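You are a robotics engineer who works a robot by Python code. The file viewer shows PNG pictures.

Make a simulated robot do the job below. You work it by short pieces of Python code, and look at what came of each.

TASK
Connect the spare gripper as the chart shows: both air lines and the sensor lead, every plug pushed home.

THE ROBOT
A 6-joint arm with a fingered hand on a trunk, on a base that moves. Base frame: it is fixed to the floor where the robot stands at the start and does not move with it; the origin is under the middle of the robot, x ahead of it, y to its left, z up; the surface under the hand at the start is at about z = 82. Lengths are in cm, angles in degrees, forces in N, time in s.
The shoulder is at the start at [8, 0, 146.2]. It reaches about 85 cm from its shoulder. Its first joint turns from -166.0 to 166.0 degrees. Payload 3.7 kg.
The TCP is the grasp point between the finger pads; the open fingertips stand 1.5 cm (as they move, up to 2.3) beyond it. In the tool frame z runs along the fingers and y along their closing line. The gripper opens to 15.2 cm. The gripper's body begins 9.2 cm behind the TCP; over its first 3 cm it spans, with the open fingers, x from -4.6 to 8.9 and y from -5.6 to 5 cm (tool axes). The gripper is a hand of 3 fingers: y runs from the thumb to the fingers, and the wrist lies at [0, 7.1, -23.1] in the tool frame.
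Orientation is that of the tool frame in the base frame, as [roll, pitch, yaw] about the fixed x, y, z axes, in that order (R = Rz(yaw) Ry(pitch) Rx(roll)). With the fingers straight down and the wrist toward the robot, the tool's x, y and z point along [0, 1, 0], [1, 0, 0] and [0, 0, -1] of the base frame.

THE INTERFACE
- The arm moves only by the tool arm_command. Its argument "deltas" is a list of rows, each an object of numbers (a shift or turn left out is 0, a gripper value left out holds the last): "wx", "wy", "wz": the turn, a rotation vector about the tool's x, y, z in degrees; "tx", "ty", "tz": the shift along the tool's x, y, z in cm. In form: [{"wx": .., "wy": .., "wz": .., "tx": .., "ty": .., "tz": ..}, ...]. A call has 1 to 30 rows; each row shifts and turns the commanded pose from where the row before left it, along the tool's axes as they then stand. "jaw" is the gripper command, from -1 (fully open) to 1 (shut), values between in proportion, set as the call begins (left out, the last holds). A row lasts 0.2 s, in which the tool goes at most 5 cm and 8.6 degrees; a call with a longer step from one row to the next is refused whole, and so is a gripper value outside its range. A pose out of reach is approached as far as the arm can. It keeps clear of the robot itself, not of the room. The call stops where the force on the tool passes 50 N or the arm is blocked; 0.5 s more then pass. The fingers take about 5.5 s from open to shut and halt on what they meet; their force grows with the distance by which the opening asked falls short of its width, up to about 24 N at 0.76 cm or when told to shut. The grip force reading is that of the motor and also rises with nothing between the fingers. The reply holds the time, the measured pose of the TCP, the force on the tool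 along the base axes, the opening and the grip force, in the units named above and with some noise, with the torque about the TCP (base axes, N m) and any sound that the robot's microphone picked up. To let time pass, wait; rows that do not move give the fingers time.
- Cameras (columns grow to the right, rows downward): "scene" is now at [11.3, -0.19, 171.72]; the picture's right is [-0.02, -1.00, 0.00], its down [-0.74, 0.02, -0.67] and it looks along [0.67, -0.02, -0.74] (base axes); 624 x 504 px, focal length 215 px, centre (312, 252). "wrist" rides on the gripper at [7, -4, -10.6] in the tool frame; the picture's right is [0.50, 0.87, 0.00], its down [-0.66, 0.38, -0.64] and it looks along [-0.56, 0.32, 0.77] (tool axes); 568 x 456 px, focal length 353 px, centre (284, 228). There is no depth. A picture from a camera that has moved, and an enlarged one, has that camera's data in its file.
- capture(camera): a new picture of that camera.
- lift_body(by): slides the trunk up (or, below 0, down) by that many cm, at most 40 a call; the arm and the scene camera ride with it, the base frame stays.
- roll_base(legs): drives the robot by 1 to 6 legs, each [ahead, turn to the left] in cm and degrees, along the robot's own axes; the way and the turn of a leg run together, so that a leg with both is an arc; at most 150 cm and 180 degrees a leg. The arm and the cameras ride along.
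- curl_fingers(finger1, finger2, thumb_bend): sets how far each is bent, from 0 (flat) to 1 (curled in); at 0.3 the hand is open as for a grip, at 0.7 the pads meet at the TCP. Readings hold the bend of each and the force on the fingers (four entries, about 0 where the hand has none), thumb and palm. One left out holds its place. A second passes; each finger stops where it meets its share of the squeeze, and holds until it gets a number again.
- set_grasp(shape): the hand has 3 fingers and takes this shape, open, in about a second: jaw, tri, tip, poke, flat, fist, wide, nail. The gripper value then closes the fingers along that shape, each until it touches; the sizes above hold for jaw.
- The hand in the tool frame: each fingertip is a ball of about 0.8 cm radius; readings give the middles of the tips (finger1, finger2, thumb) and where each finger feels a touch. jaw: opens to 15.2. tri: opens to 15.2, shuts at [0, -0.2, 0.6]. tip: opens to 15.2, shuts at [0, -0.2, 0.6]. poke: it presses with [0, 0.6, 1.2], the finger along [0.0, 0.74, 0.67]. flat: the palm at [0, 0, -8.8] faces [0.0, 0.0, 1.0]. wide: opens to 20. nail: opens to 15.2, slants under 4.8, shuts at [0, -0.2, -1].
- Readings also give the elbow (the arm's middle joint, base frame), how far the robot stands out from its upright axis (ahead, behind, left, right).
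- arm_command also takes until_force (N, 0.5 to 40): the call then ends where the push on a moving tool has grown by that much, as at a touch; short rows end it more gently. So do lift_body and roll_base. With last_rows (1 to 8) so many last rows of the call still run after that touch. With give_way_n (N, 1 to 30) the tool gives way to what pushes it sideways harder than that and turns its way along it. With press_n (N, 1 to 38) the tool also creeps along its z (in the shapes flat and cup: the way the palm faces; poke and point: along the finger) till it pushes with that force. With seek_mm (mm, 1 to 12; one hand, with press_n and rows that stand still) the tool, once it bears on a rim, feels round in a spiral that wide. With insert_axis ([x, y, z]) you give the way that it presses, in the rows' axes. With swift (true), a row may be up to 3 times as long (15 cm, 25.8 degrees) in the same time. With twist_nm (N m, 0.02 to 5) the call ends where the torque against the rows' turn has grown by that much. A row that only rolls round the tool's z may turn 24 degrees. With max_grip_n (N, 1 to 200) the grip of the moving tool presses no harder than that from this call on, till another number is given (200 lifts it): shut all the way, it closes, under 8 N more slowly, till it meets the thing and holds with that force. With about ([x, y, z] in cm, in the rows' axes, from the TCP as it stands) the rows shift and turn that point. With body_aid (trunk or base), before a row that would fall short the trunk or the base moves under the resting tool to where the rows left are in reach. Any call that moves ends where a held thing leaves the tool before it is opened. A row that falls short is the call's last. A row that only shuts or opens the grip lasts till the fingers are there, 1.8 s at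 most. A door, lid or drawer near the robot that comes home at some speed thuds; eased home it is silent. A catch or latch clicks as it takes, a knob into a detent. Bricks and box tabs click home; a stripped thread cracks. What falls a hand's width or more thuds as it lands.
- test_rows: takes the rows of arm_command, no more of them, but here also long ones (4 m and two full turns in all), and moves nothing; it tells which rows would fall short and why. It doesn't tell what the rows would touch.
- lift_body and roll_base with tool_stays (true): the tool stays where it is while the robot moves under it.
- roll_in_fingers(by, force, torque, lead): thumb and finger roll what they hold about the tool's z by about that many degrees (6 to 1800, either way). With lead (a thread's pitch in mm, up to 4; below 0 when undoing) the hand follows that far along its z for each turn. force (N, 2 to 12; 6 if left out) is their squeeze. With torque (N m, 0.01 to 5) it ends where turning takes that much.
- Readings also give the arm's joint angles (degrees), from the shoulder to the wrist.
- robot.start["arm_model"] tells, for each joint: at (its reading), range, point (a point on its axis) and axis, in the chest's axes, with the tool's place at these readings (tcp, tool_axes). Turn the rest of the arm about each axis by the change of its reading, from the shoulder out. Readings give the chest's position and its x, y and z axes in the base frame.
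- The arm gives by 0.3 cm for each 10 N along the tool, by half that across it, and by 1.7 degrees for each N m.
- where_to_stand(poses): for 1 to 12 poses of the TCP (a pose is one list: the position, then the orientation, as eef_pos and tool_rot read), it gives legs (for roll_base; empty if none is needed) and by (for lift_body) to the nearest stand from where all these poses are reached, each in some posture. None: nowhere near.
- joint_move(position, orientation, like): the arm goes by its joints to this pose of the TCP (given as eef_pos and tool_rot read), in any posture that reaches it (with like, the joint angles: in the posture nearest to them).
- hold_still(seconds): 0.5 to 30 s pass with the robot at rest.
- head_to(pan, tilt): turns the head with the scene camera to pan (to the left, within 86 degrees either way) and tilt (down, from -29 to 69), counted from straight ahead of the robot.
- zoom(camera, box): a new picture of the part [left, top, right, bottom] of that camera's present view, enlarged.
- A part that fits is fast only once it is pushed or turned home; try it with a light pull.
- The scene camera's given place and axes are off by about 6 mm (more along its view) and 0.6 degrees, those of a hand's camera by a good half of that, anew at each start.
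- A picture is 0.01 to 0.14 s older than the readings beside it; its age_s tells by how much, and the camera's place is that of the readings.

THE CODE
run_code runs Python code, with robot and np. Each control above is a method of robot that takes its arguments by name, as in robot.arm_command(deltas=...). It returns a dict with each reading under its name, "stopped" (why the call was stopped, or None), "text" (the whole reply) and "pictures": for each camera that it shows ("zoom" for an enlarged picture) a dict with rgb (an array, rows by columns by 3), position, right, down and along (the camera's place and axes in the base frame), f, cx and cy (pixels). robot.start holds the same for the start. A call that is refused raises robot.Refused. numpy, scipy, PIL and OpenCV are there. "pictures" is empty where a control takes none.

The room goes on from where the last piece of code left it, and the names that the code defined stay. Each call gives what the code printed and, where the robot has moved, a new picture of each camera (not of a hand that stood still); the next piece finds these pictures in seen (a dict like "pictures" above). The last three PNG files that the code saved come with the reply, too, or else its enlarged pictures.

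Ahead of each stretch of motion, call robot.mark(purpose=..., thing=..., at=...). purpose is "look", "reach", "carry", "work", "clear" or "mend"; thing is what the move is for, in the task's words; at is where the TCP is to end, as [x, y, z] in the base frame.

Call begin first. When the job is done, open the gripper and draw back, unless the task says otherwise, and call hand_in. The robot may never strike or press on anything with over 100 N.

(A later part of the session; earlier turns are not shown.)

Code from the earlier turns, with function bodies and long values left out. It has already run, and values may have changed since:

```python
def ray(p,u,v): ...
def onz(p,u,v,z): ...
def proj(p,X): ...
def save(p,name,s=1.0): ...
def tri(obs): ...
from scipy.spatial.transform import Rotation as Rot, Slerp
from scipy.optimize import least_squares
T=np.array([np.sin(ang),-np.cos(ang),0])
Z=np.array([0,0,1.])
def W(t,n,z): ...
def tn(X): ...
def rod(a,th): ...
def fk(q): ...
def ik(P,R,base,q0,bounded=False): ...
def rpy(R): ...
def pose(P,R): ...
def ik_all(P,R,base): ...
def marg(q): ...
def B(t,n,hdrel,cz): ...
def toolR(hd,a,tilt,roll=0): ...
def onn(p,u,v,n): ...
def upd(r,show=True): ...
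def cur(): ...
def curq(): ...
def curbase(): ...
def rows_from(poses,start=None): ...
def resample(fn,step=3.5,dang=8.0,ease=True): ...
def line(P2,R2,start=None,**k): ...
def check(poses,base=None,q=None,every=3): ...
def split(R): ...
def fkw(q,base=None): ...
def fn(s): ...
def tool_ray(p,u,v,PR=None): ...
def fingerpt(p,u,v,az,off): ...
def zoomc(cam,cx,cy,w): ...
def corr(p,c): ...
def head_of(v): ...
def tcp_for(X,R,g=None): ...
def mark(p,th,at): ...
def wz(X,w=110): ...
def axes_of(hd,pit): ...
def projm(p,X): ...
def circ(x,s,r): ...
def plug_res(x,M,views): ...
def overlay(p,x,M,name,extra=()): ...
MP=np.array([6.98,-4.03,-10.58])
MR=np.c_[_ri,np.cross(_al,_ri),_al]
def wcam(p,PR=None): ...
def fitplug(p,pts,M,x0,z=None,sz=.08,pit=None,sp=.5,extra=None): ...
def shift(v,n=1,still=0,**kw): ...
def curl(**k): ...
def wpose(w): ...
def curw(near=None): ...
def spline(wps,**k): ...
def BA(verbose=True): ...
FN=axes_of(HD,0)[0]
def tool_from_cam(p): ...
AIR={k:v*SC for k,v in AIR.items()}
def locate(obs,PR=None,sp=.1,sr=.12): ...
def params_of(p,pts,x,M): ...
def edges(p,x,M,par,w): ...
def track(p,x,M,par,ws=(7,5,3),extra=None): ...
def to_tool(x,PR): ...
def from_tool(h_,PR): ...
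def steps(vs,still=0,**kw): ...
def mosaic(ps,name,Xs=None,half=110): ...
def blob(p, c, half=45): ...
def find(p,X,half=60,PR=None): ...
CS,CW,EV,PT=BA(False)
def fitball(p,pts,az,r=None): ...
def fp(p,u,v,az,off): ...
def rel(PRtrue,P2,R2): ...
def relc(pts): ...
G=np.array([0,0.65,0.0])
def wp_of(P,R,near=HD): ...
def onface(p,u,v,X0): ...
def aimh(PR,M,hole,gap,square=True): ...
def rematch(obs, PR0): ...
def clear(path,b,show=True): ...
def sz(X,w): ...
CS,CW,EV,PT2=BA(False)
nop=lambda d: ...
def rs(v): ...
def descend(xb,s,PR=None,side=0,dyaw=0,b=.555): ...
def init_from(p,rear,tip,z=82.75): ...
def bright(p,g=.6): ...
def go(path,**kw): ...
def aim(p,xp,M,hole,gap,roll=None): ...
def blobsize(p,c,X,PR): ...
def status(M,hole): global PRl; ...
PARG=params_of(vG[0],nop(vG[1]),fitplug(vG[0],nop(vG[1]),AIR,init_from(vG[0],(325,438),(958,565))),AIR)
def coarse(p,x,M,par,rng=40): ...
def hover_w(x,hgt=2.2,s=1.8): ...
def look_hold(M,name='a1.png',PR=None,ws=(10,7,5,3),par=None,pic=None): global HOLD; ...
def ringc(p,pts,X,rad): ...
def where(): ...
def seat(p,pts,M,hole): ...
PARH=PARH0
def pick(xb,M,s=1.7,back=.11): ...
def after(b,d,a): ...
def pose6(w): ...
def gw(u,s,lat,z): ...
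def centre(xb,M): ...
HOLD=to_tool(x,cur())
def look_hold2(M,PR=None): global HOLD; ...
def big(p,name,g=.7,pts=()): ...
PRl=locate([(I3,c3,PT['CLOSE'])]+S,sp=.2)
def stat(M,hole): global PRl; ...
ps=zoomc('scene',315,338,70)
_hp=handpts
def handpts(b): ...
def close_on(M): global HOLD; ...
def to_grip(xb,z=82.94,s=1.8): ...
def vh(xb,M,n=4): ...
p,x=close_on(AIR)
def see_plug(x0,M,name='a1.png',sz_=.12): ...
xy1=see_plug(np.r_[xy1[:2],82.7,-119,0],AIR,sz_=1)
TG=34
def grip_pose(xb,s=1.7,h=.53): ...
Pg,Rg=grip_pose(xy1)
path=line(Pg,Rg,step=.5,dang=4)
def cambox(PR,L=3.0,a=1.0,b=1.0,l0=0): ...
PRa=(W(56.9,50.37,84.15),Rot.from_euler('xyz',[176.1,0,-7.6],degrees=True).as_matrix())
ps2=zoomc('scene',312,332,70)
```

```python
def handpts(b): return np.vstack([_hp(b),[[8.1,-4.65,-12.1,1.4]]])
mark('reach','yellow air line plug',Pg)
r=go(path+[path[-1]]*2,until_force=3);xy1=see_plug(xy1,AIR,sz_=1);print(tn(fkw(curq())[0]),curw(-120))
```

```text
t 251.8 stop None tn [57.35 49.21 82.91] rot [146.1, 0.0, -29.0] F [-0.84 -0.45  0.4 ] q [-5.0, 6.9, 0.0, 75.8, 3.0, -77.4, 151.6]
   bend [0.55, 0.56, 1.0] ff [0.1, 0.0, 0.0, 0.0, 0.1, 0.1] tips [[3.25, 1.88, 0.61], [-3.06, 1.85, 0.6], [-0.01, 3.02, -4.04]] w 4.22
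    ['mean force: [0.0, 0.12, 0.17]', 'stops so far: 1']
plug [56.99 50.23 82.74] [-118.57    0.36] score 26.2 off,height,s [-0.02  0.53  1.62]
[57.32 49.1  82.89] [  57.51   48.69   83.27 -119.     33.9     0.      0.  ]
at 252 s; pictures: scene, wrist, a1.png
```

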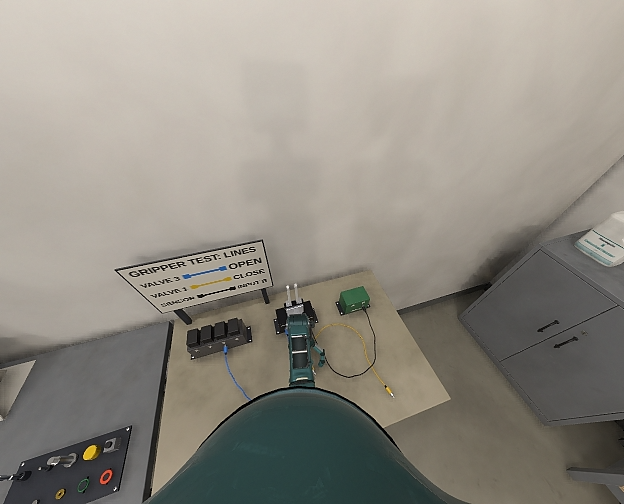

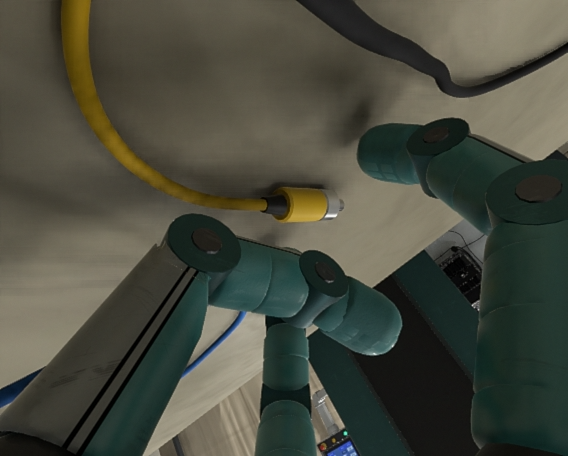

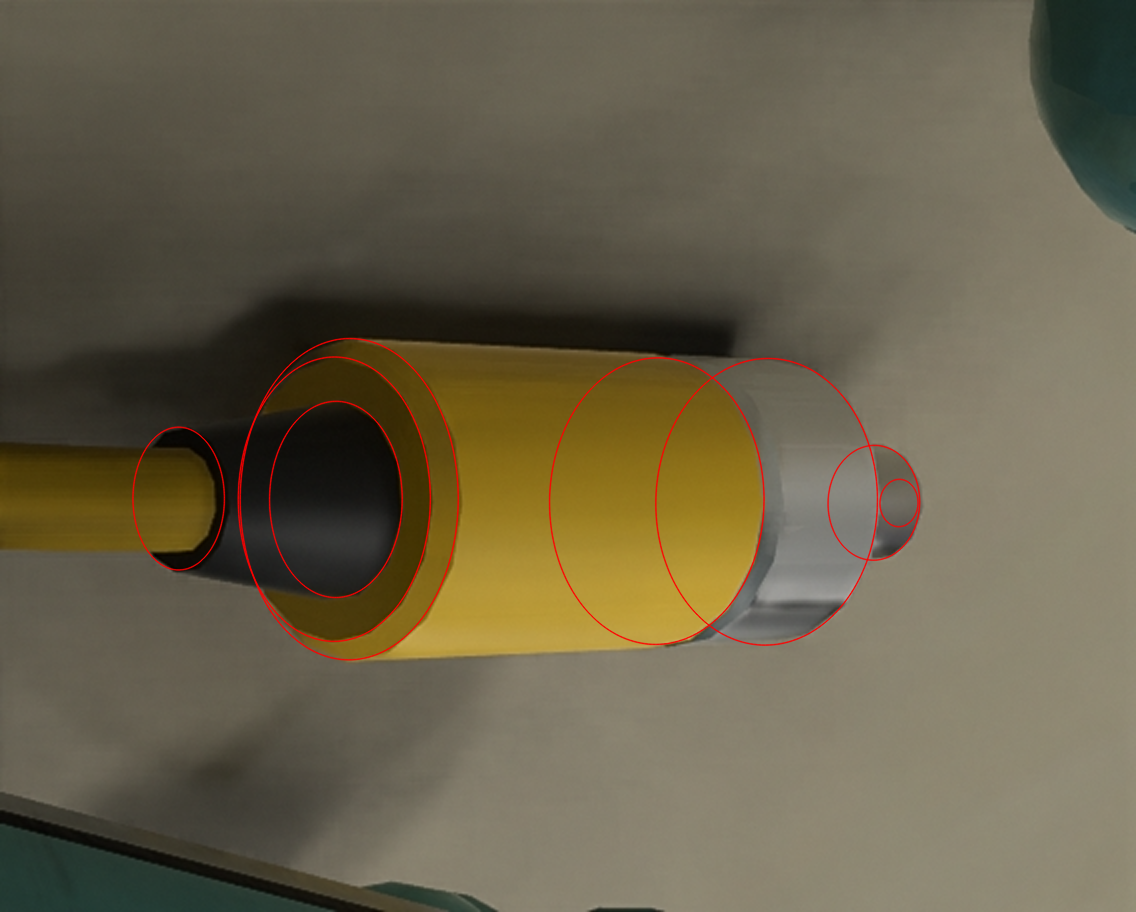

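```python
def close_on(M):
    global HOLD
    r=curl(finger1=1.0,finger2=1.0);xm=np.mean([t[0] for t in r['fingertips'][:2]]);c,s=np.cos(np.radians(TG)),np.sin(np.radians(TG))
    f=np.array([-.12*xm,c,s]);HOLD=(G+[xm,0,0]-1.8*f-.52*np.array([0,s,-c]),f)
    p,x=look_hold2(M);relc(r.get('touch',[]));relc(r['fingertips'][:2]);return p,x
p,x=close_on(AIR);print(tn(fkw(curq())[0]))
```

```text
t 253.1 stop None tn [57.35 49.22 82.89] rot [146.1, 0.0, -29.0] F [-0.7  -0.44  0.4 ] q [-5.0, 6.9, 0.0, 75.9, 3.0, -77.3, 151.5]
   bend [0.7, 0.7, 1.0] ff [10.5, 10.6, 0.0, 0.1, 0.0, 0.0] tips [[1.23, 0.67, -0.07], [-1.14, 0.72, -0.13], [0.01, 2.89, -4.11]] w 3.37
    [[0.72, 0.96, 0.81], [-0.59, 0.8, 0.69], None] 10.5
plug rear [57.07 50.34 82.69] hd,pitch [-119.      0.29] n 37 cost 2.2 tip [58.42 46.07 82.71]
hold [ 0.07 -1.07 -0.47] [0.0, 0.833, 0.554]
  s,lat,up [2.4  0.65 0.05]
  s,lat,up [ 2.2  -0.66  0.06]
  s,lat,up [1.67 1.16 0.62]
  s,lat,up [ 1.68 -1.21  0.7 ]
[57.35 49.22 82.91]
at 253 s; pictures: scene, wrist, a1.png
```

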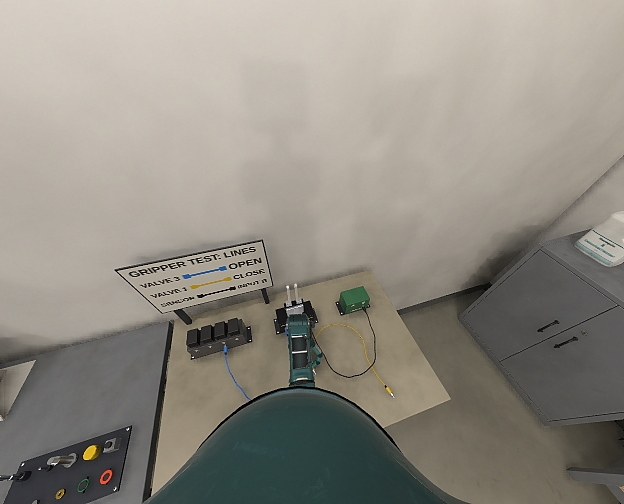

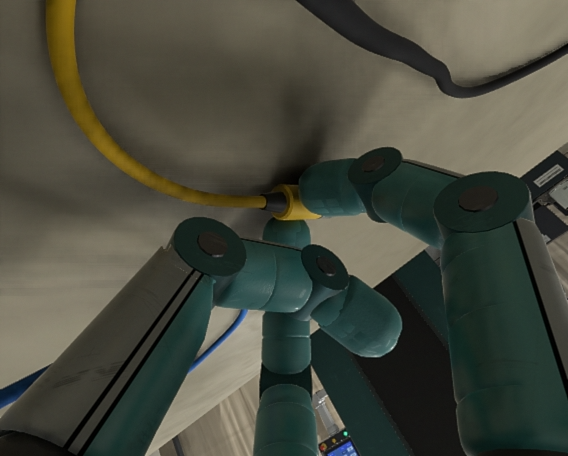

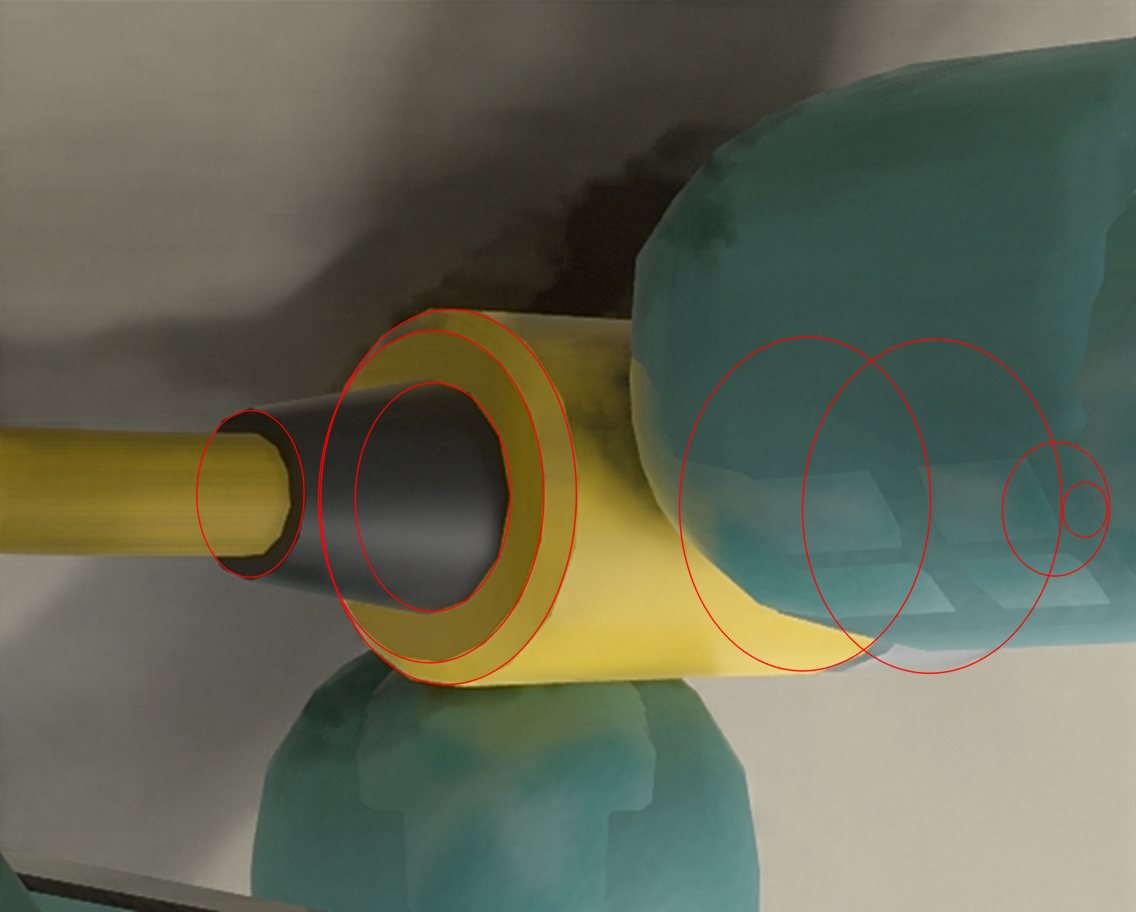

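```python
r=steps([-.07*Z]*6,still=2,until_force=8);p,x=look_hold2(AIR);relc(r.get('touch',[]));relc(r['fingertips'][:2]);print(tn(fkw(curq())[0]))
```

```text
t 255.1 stop stopped in row 7: the force on the tool changed by as much as was asked; the commanded pose now lies on the row's line, as far along as the tool got tn [57.45 49.46 82.85] rot [146.1, 0.0, -29.0] F [0.48 0.51 0.  ] q [-4.9, 7.2, 0.0, 75.2, 3.0, -77.0, 151.4]
   bend [0.7, 0.7, 1.0] ff [11.9, 12.4, 0.0, 0.0, 0.0, 0.0] tips [[1.23, 0.67, -0.07], [-1.14, 0.72, -0.13], [0.01, 2.9, -4.24]] w 3.46
    ['touch: [[0.78, 0.92, 0.79], [-0.63, 0.79, 0.69], -]', 'stops so far: 1', "stopped in row 7: the force on the tool changed by as much as was asked; the commanded pose now lies on the row's line, as far along as the tool got"] 
plug rear [57.16 50.56 82.73] hd,pitch [-118.5     0.73] n 36 cost 2.0 tip [58.54 46.3  82.79]
hold [ 0.05 -1.01 -0.54] [0.009, 0.837, 0.547]
  s,lat,up [ 2.35  0.71 -0.06]
  s,lat,up [ 2.18 -0.7  -0.04]
  s,lat,up [1.68 1.16 0.53]
  s,lat,up [ 1.67 -1.21  0.6 ]
[57.43 49.3  82.78]
at 255 s; pictures: scene, wrist, a1.png
```

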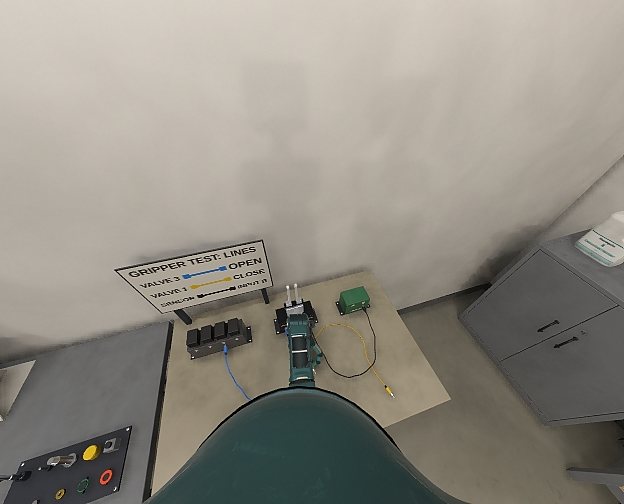

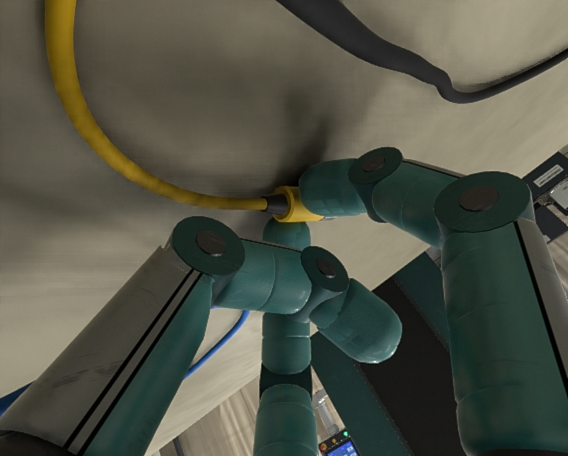

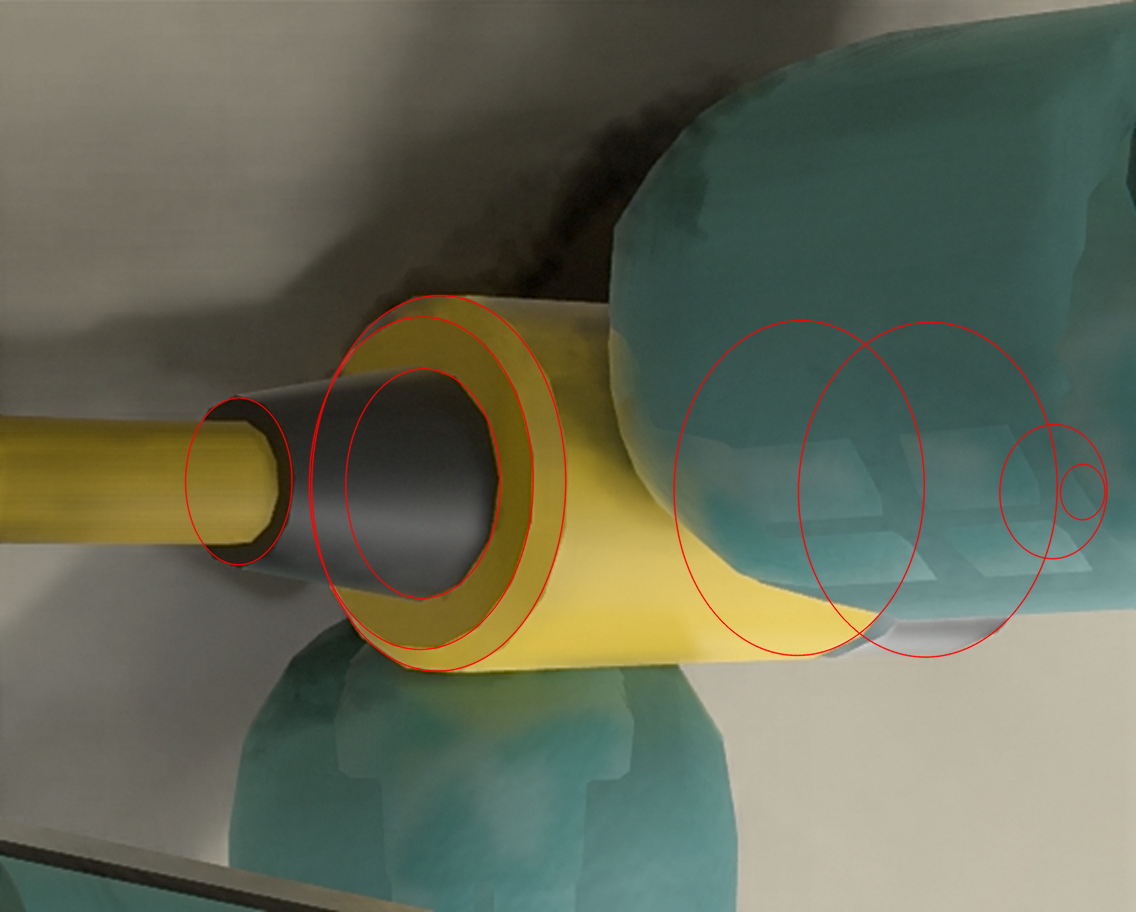

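```python
r=steps([-.12*Z]*3+[-.08*Z]*3,still=2,until_force=16);p,x=look_hold2(AIR);relc(r.get('touch',[]));relc(r['fingertips'][:2]);print(tn(fkw(curq())[0]))
```

```text
t 257.1 stop None tn [57.37 49.27 82.6 ] rot [146.1, -0.1, -29.0] F [ 1.53 -1.87 14.3 ] q [-5.0, 7.4, 0.0, 74.3, 2.8, -76.4, 151.5]
   bend [0.7, 0.71, 1.0] ff [16.4, 14.9, 0.0, 0.0, 0.1, 0.0] tips [[1.19, 0.73, -0.02], [-1.05, 0.6, -0.19], [0.05, 2.91, -4.19]] w 3.35
    ['mean force: [-0.56, -1.62, 14.72]', 'touch: [[0.81, 0.47, 0.46], [-0.66, 0.49, 0.43], -]', 'stops so far: 1'] [ 0.79 -1.52 14.72]
plug rear [57.07 50.46 82.67] hd,pitch [-118.71    0.47] n 36 cost 1.7 tip [58.44 46.2  82.71]
hold [ 0.07 -0.98 -0.74] [0.005, 0.835, 0.551]
  s,lat,up [ 1.87  0.73 -0.21]
  s,lat,up [ 1.87 -0.74 -0.17]
  s,lat,up [1.83 1.11 0.34]
  s,lat,up [ 1.61 -1.13  0.41]
[57.35 49.15 82.52]
at 257 s; pictures: scene, wrist, a1.png
```

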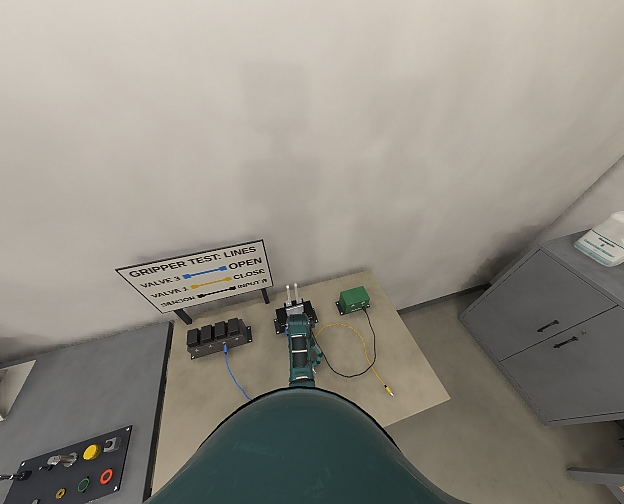

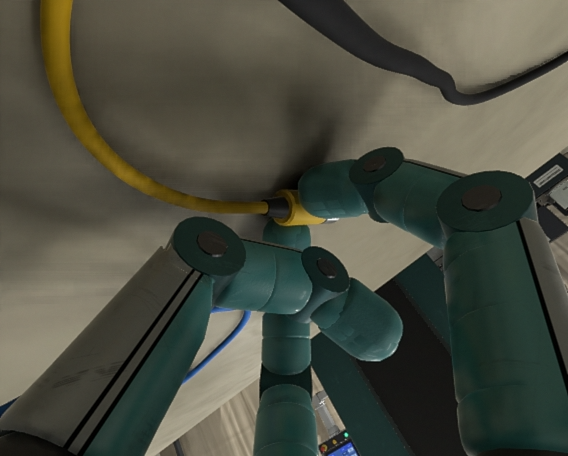

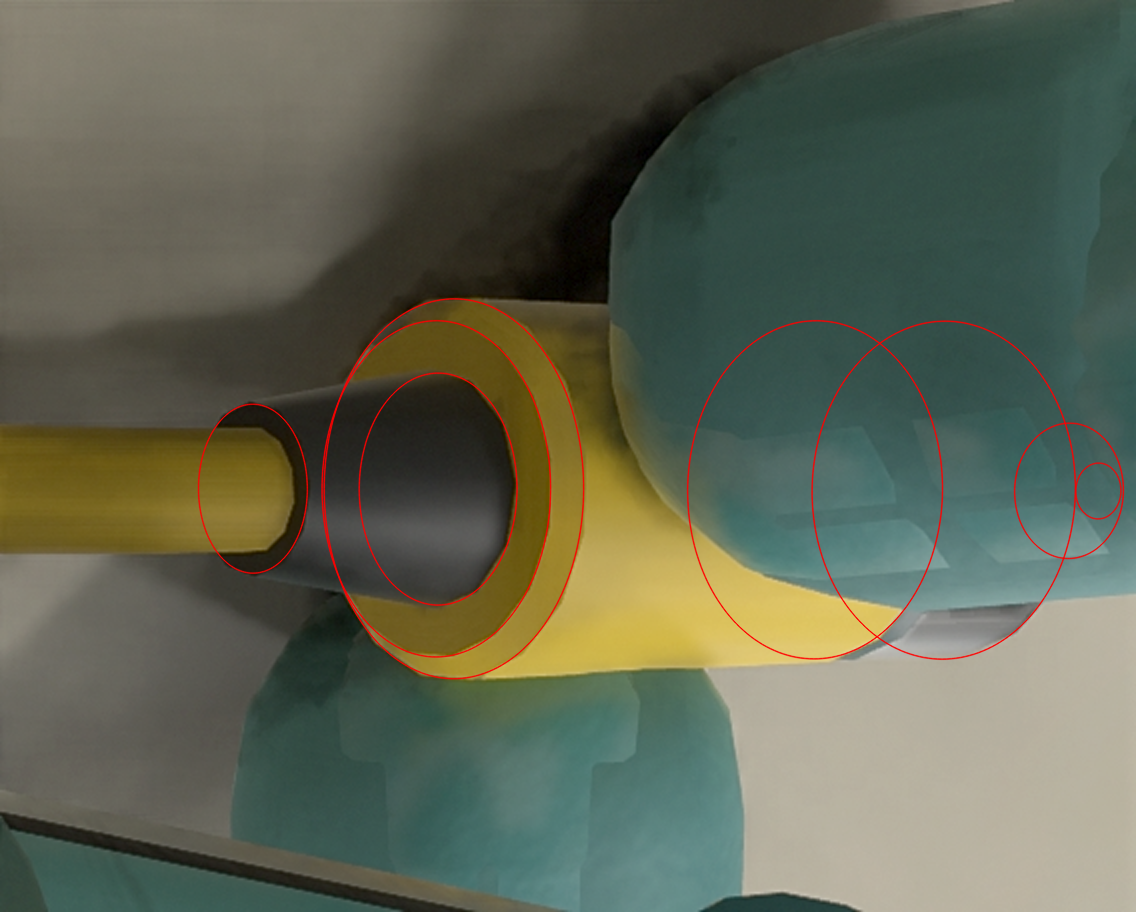

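```python
P2,R2=aim(p,x,AIR,PT['CLOSE']-.05*T+.0*Z,.9);c=curw(-119);e=wp_of(P2,R2);print(np.round(e,2))
wps=[(c[0],c[1]-.1,c[2]+1.5,c[3],TG),(57.3,48,86.8,-100,TG),(56.8,49,88,-35,TG),(56.4,53,87.8,25,TG),(e[0],e[1]-2.8,e[2]+.5,e[3]-2)+tuple(e[4:]),(e[0],e[1],e[2]+.42)+tuple(e[3:])]
path=spline(wps,step=1.8,dang=8);print(len(path));check(path,every=4);assert clear(path,.7)>1
mark('carry','yellow air line plug to CLOSE',P2)
r=go(path+[path[-1]]*2);d=stat(AIR,'CLOSE');relc(r.get('touch',[]));relc(r['fingertips'][:2])
```

```text
tip-hole [  2.17 -18.39  -3.91] angles -162.25591289594666 0.46679865354825784
[56.35 60.97 86.9  43.26 33.43  0.1   0.  ]
25
0 [57.37 49.23 83.48] [ -5.   7.  77.   3. -79. 152.] 0.0
4 [56.84 48.4  86.73] [-10.   1.  92.   5. -89. 130.] 0.0
8 [56.45 48.55 87.46] [-14.  -5.  99.   6. -93. 103.] 0.0
12 [56.24 49.01 87.63] [-15. -10. 105.   6. -97.  72.] 0.0
16 [56.18 50.36 87.56] [ -9. -13. 107.   3. -99.  35.] 0.0
20 [56.27 54.27 87.29] [  -2.   -8.  102.   -0. -100.   -3.] 0.0
24 [56.35 60.43 86.96] [ -2.   3.  90.  -1. -99. -13.] 0.0
min margin 14.551605923628358
clearance,row,box,point (1.42, 0, 2, 39)
t 262.9 stop None tn [56.32 60.54 86.34] rot [146.7, -0.1, 133.1] F [ 1.2  0.1 -0.2] q [-2.4, 2.4, 0.0, 89.2, -1.3, -98.1, -12.8]
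   bend [0.7, 0.71, 1.0] ff [11.7, 11.9, 0.1, 0.0, 0.0, 0.0] tips [[1.18, 0.7, -0.04], [-1.13, 0.58, -0.09], [0.04, 2.94, -4.28]] w 3.4
    ['mean force: [0.13, 0.16, -0.55]', 'touch: [[0.62, 0.85, 0.48], [-0.52, 0.8, 0.58], -]', 'stops so far: 1']
matched 7 of 8
locate [-0.1  -0.13  0.12] [0.06 0.   0.02] cost 0.8
plug rear [56.09 59.21 86.29] hd,pitch [41.05  4.03] n 36 cost 4.2 tip [56.28 63.67 86.6 ]
hold [ 0.12 -1.09 -0.52] [-0.036, 0.872, 0.489]
tip-hole [-0.03 -0.91 -0.02] angles -2.4965970284783126 4.0319919669380475
  s,lat,up [2.16 0.58 0.08]
  s,lat,up [ 2.21 -0.56 -0.03]
  s,lat,up [1.76 1.12 0.46]
  s,lat,up [ 1.71 -1.19  0.45]
at 263 s; pictures: scene, wrist, a1.png
```

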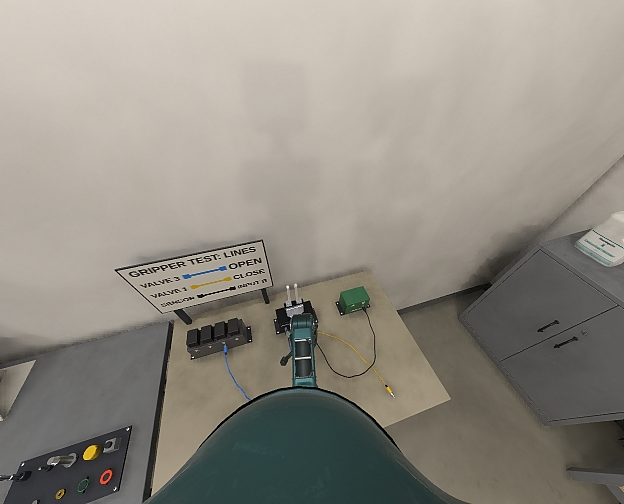

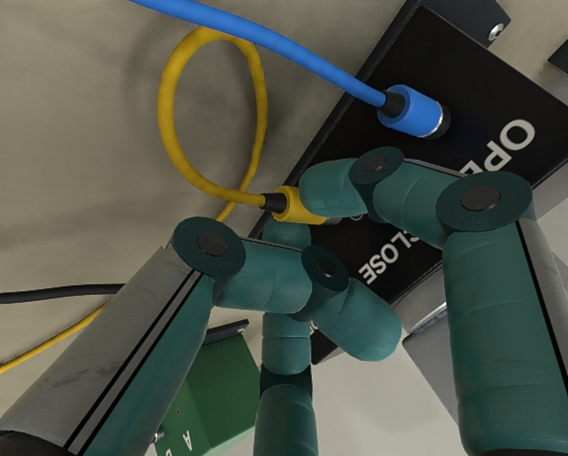

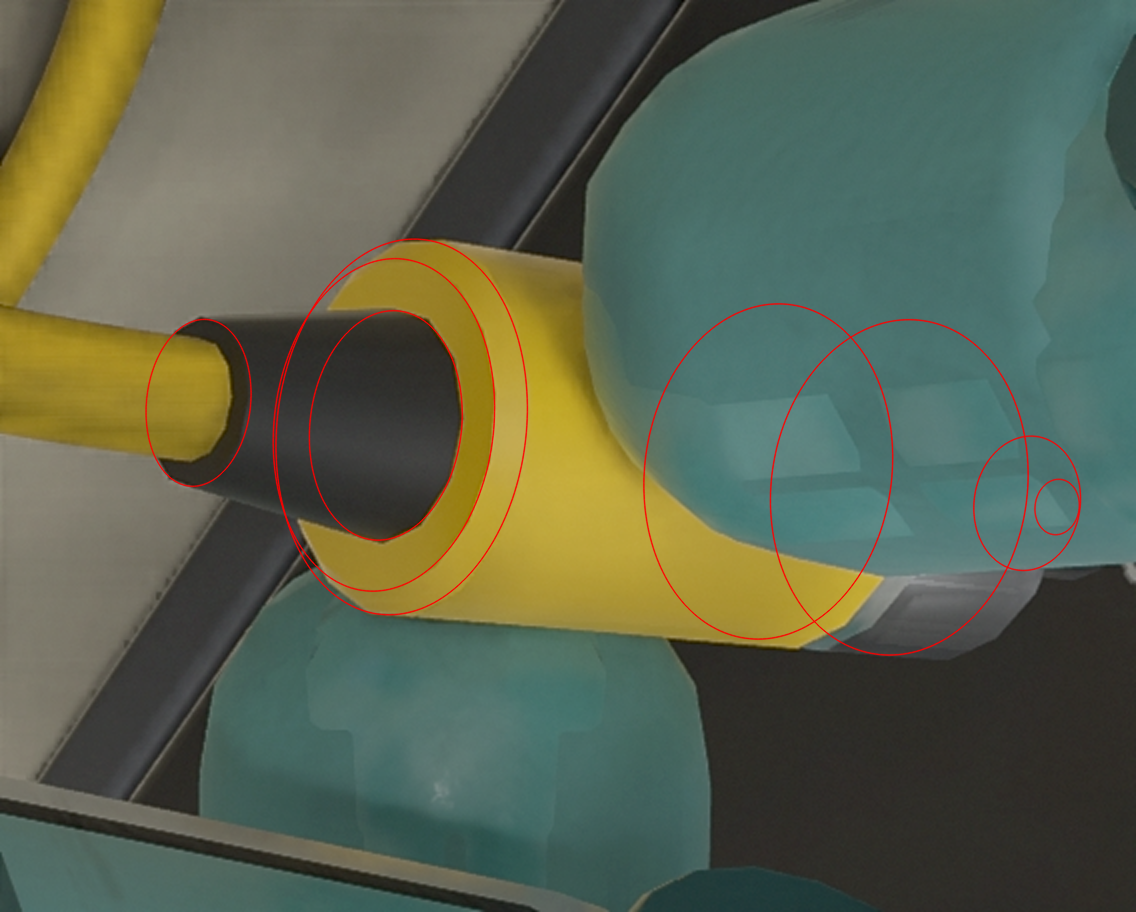

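```python
x0=from_tool(HOLD,cur());pic=wz(x0[:3]+1.6*axes_of(*x0[3:])[0],108);p=wcam(pic,PRl)
res=[]
for dh,dp in [(0,0),(2,2),(2,4),(4,2),(0,3),(4,5)]:
    x=from_tool(HOLD,PRl);c=x[:3]+.8*axes_of(*x[3:])[0];x[3]+=dh;x[4]+=dp;x[:3]=c-.8*axes_of(*x[3:])[0]
    for w in (10,7,5,3):
        pts=edges(p,x,AIR,PARH,w);s=least_squares(lambda v:plug_res(v,AIR,[(p,pts)])/.012,x,x_scale=[1,1,1,20,20],loss='cauchy',f_scale=1.5);x=s.x
    res.append((len(s.fun)-s.cost,x));print(len(s.fun),round(s.cost,1),tn(x[:3]),x[3:])
save(bright(p,.7),'b.png',2);overlay(bright(p,.7),res[3][1],AIR,'a1.png')
```

```text
35 2.6 [56.13 59.25 86.25] [43.45  6.97]
35 2.7 [56.13 59.26 86.24] [43.45  6.98]
35 2.6 [56.13 59.25 86.25] [43.44  6.98]
35 2.7 [56.13 59.25 86.25] [43.42  6.96]
35 2.6 [56.13 59.25 86.25] [43.46  6.98]
35 2.7 [56.13 59.26 86.25] [43.45  6.97]
at 263 s; pictures: b.png, a1.png
```

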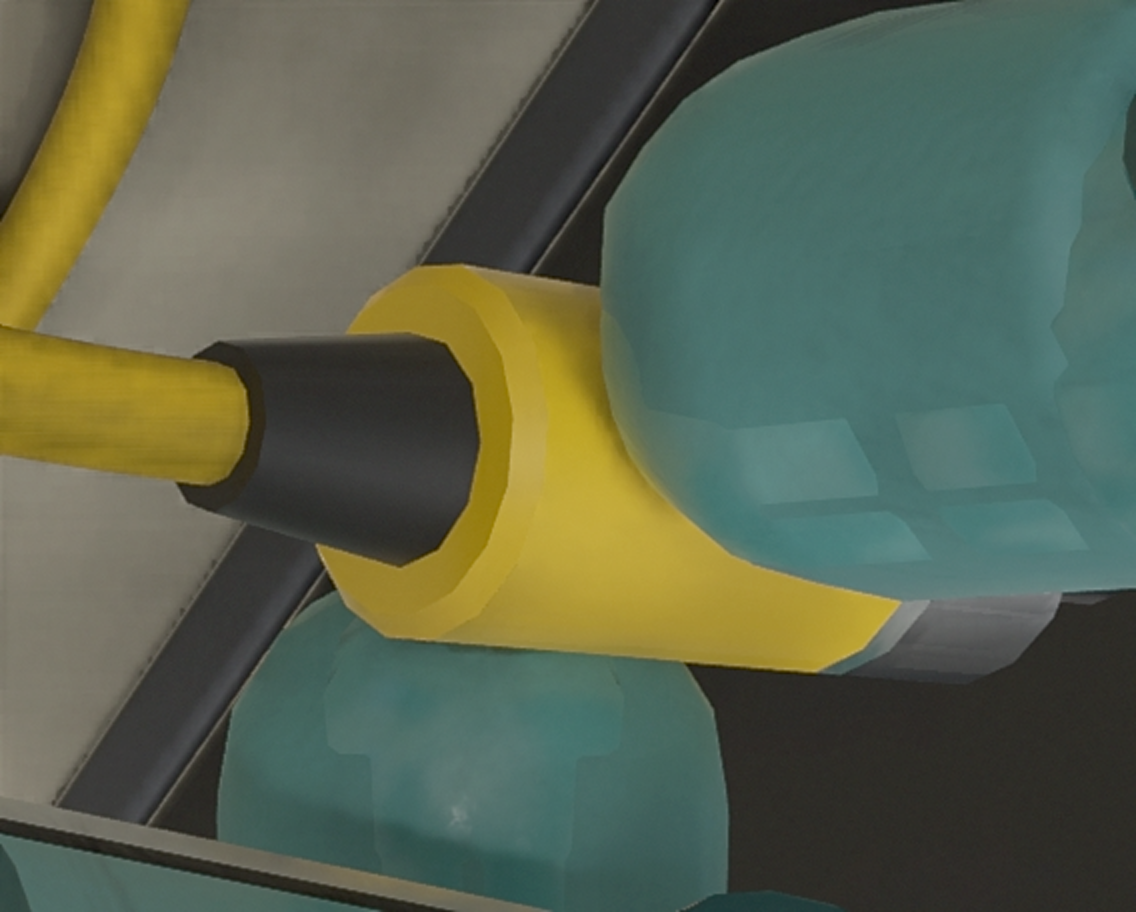

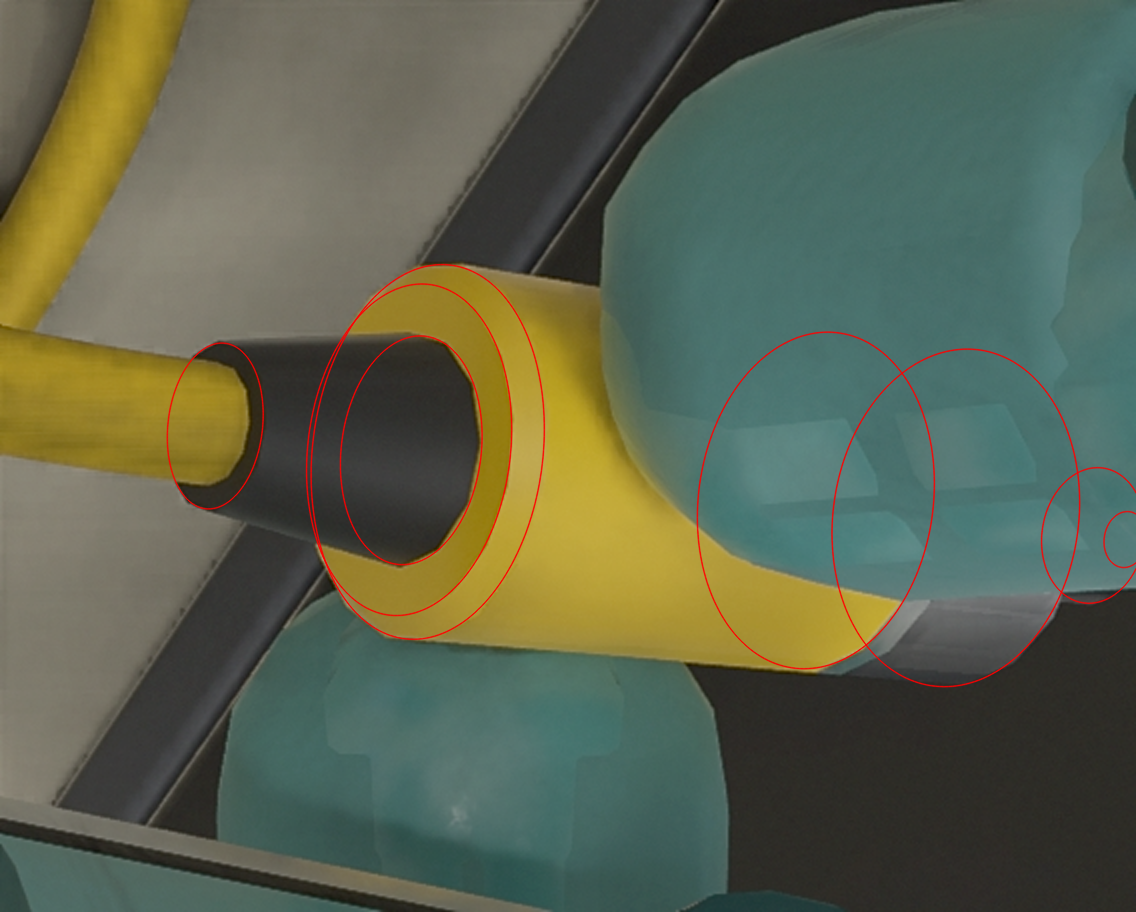

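```python
HOLD=to_tool(res[3][1],PRl);p,x=look_hold(AIR,PR=PRl,pic=pic,ws=(5,3));HOLD4=HOLD
P2,R2=aim(p,x,AIR,PT['CLOSE']-.04*T+.03*Z,.25)
mark('work','yellow air line plug into CLOSE',P2+1.1*FN)
path=line(P2,R2,step=.5,dang=3);r=go(path+[path[-1]]*2);d=stat(AIR,'CLOSE');relc(r.get('touch',[]));relc(r['fingertips'][:2])
```

```text
plug rear [56.15 59.29 86.22] hd,pitch [43.48  7.11] n 36 cost 3.1 tip [56.15 63.73 86.78]
hold [ 0.06 -1.07 -0.42] [0.007, 0.897, 0.442]
tip-hole [-0.12 -0.86  0.12] angles -0.07272989834896748 7.106476488787456
t 264.2 stop None tn [56.32 61.1  86.67] rot [153.5, -0.1, 133.6] F [-0.13 -0.29  0.1 ] q [-3.3, 8.1, 0.0, 84.0, -2.9, -105.5, -12.6]
   bend [0.7, 0.71, 1.0] ff [11.7, 11.8, 0.0, 0.1, 0.1, 0.1] tips [[1.18, 0.7, -0.04], [-1.13, 0.58, -0.09], [0.04, 2.94, -4.28]] w 3.43
    ['mean force: [-0.15, -0.2, -0.33]', 'touch: [[0.73, 0.74, 0.61], [-0.53, 0.83, 0.57], -]', 'stops so far: 1']
matched 7 of 8
locate [ 0.08 -0.14  0.02] [-0.08  0.01  0.03] cost 0.7
plug rear [56.34 59.82 86.6 ] hd,pitch [43.99  0.18] n 36 cost 3.4 tip [56.3  64.3  86.61]
hold [ 0.06 -1.07 -0.43] [0.006, 0.897, 0.442]
tip-hole [-0.02 -0.29 -0.01] angles 0.44459248732758994 0.1797473582657881
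  s,lat,up [ 2.09  0.65 -0.13]
  s,lat,up [ 2.14 -0.61 -0.05]
  s,lat,up [1.77 1.11 0.44]
  s,lat,up [ 1.62 -1.2   0.43]
at 264 s; pictures: scene, wrist, a1.png
```

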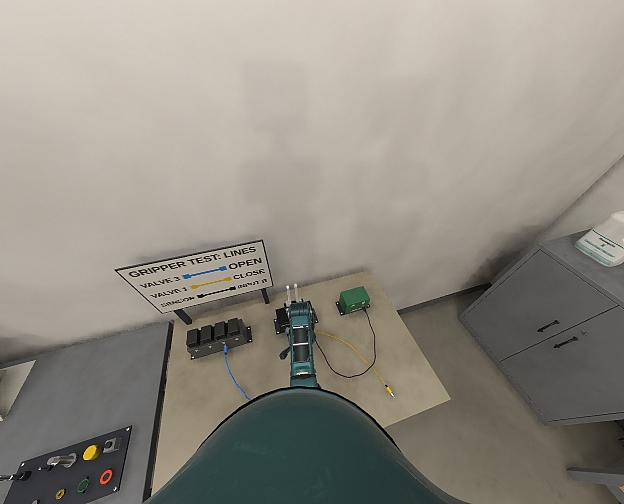

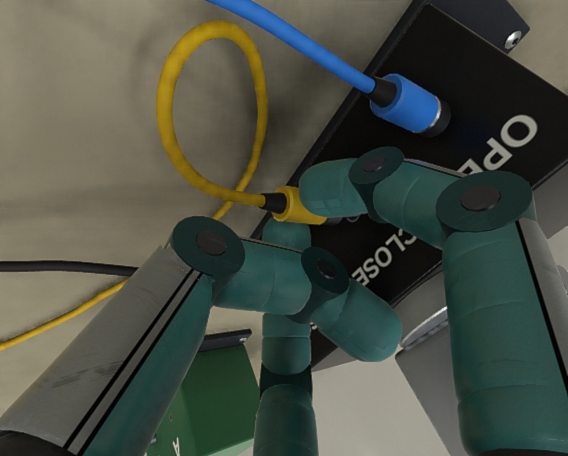

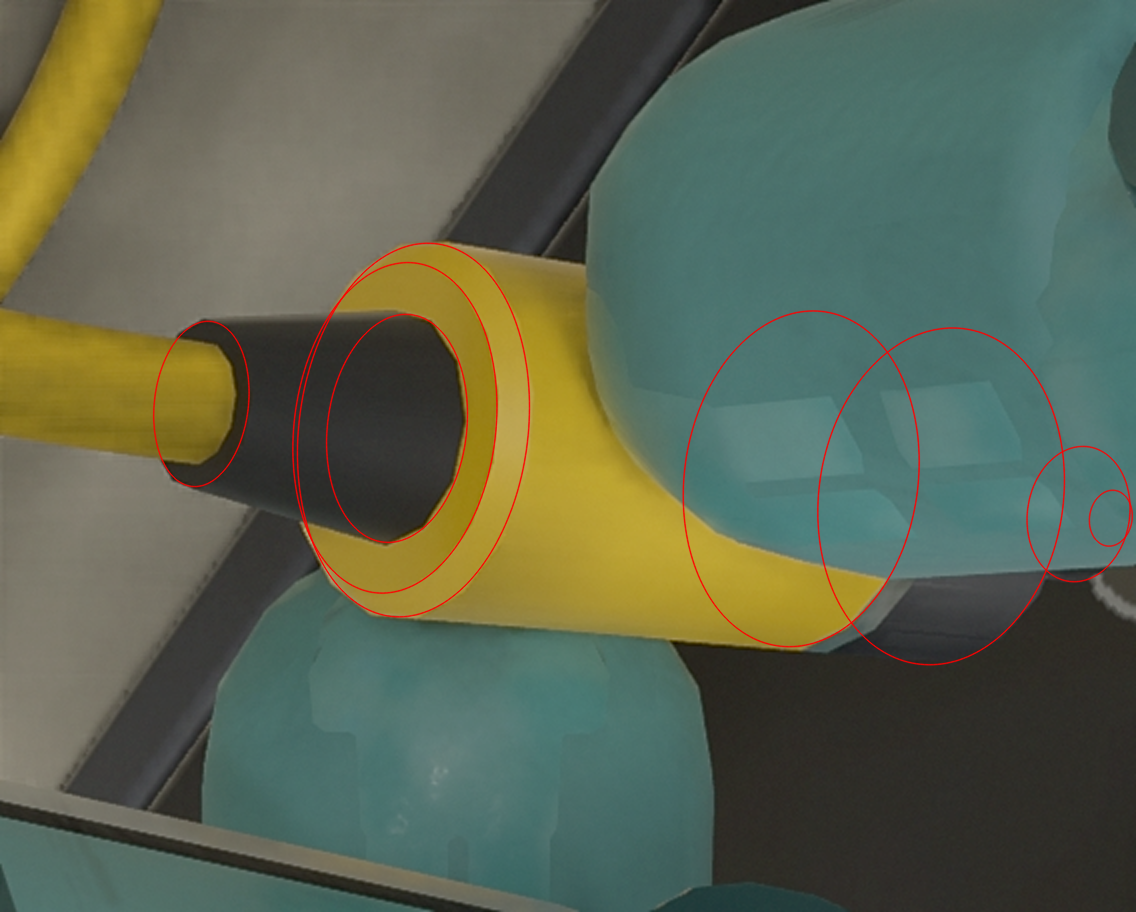

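```python
r=steps([.12*FN-.015*T+.03*Z]+[.1*FN]*9,still=2,until_force=5);d=stat(AIR,'CLOSE')
```

```text
t 267.0 stop stopped in row 11: the force on the tool changed by as much as was asked; the commanded pose now lies on the row's line, as far along as the tool got tn [56.54 61.73 86.68] rot [153.9, -0.1, 133.6] F [-0.13 -0.43 -0.8 ] q [-3.6, 9.4, 0.0, 82.7, -2.9, -105.7, -12.3]
   bend [0.7, 0.71, 1.0] ff [12.0, 12.0, 0.0, 0.1, 0.0, 0.1] tips [[1.18, 0.7, -0.04], [-1.13, 0.58, -0.09], [0.04, 2.94, -4.28]] w 3.4
    ['touch: [[0.68, 0.82, 0.64], [-0.5, 0.78, 0.63], -]', 'stops so far: 1', "stopped in row 11: the force on the tool changed by as much as was asked; the commanded pose now lies on the row's line, as far along as the tool got"] 
matched 6 of 8
locate [-0.15 -0.12  0.12] [-0.03  0.01  0.02] cost 0.9
plug rear [56.32 60.46 86.78] hd,pitch [43.73 -1.87] n 36 cost 3.4 tip [56.3  64.94 86.64]
hold [ 0.08 -1.04 -0.49] [0.002, 0.883, 0.469]
tip-hole [-0.01  0.36  0.02] angles 0.1846505529058362 -1.8673343420024329
at 267 s; pictures: scene, wrist, a1.png
```

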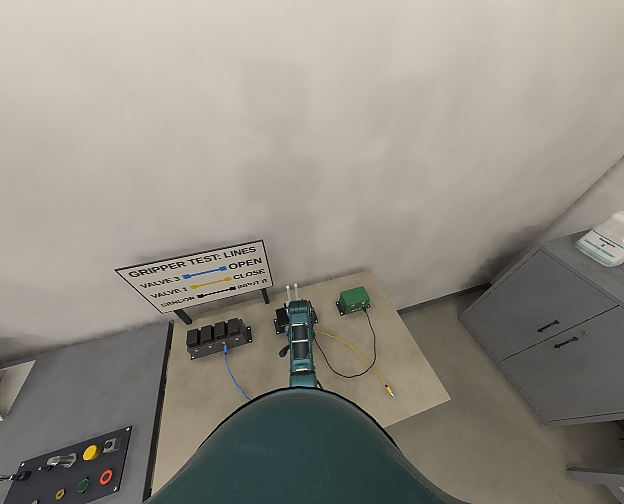

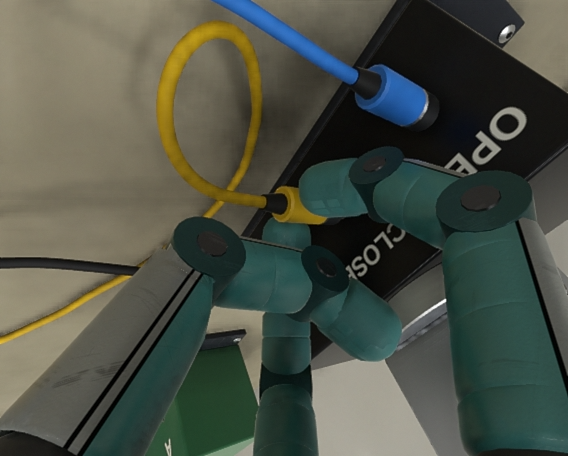

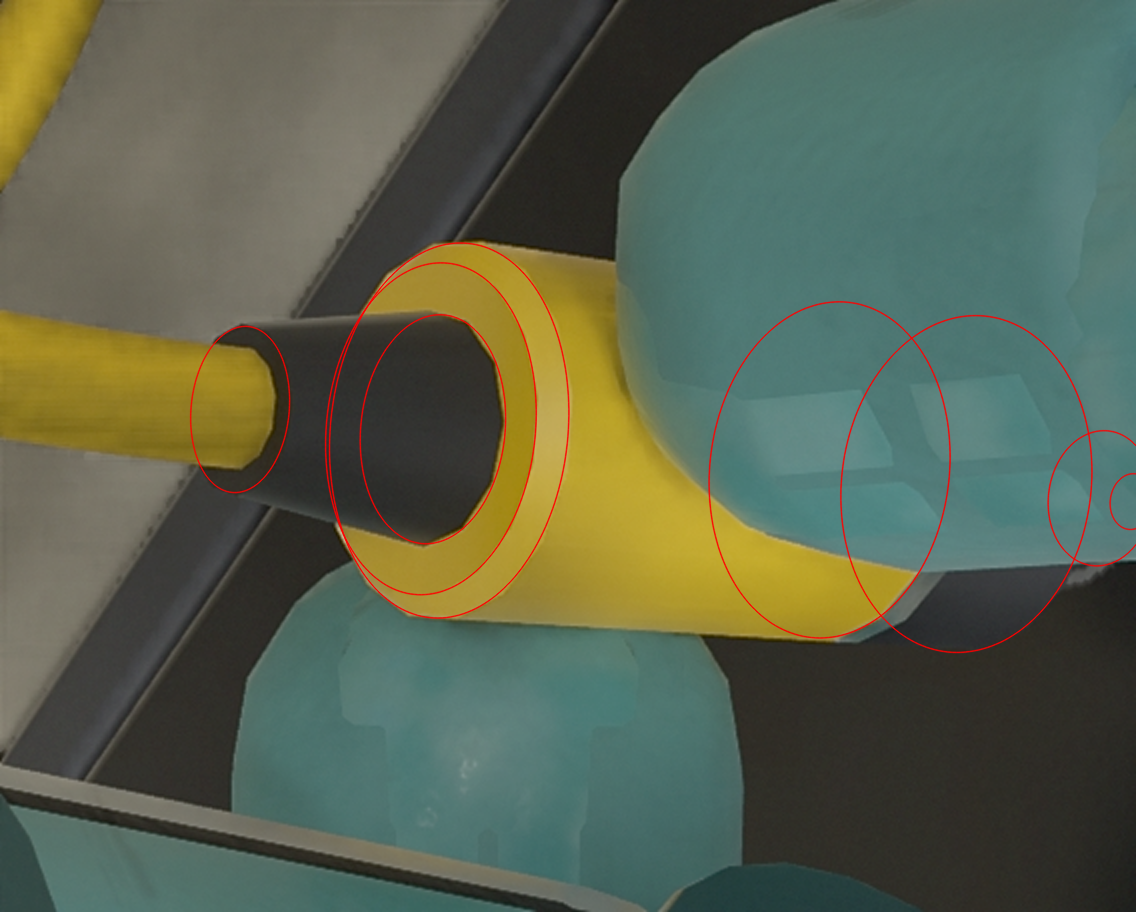

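```python
r=steps([.12*FN-.045*Z]*2+[.15*FN]*7,still=2);d=stat(AIR,'CLOSE')
```

```text
t 269.3 stop None tn [56.4  62.53 86.6 ] rot [154.4, -0.2, 133.6] F [ 0.15 -8.55 -1.4 ] q [-4.0, 11.4, 0.0, 79.3, -2.8, -104.9, -11.9]
   bend [0.7, 0.71, 1.0] ff [15.6, 15.9, 0.1, 0.0, 0.0, 0.1] tips [[1.24, 0.68, -0.16], [-1.13, 0.58, -0.09], [0.04, 2.94, -4.28]] w 3.38
    ['mean force: [-6.63, -6.26, -0.84]', 'touch: [[0.63, 0.67, 0.41], [-0.49, 0.69, 0.53], -]', 'stops so far: 1'] [-0.02 -9.12 -0.84]
matched 5 of 8
locate [-0.05 -0.22 -0.09] [-0.07  0.01  0.03] cost 1.2
plug rear [56.17 60.75 86.52] hd,pitch [40.16 -0.86] n 34 cost 3.5 tip [56.44 65.22 86.45]
hold [ 0.18 -1.4  -0.68] [-0.06, 0.894, 0.444]
tip-hole [ 0.12  0.63 -0.17] angles -3.3884291460976996 -0.8643891823995866
at 269 s; pictures: scene, wrist, a1.png
```

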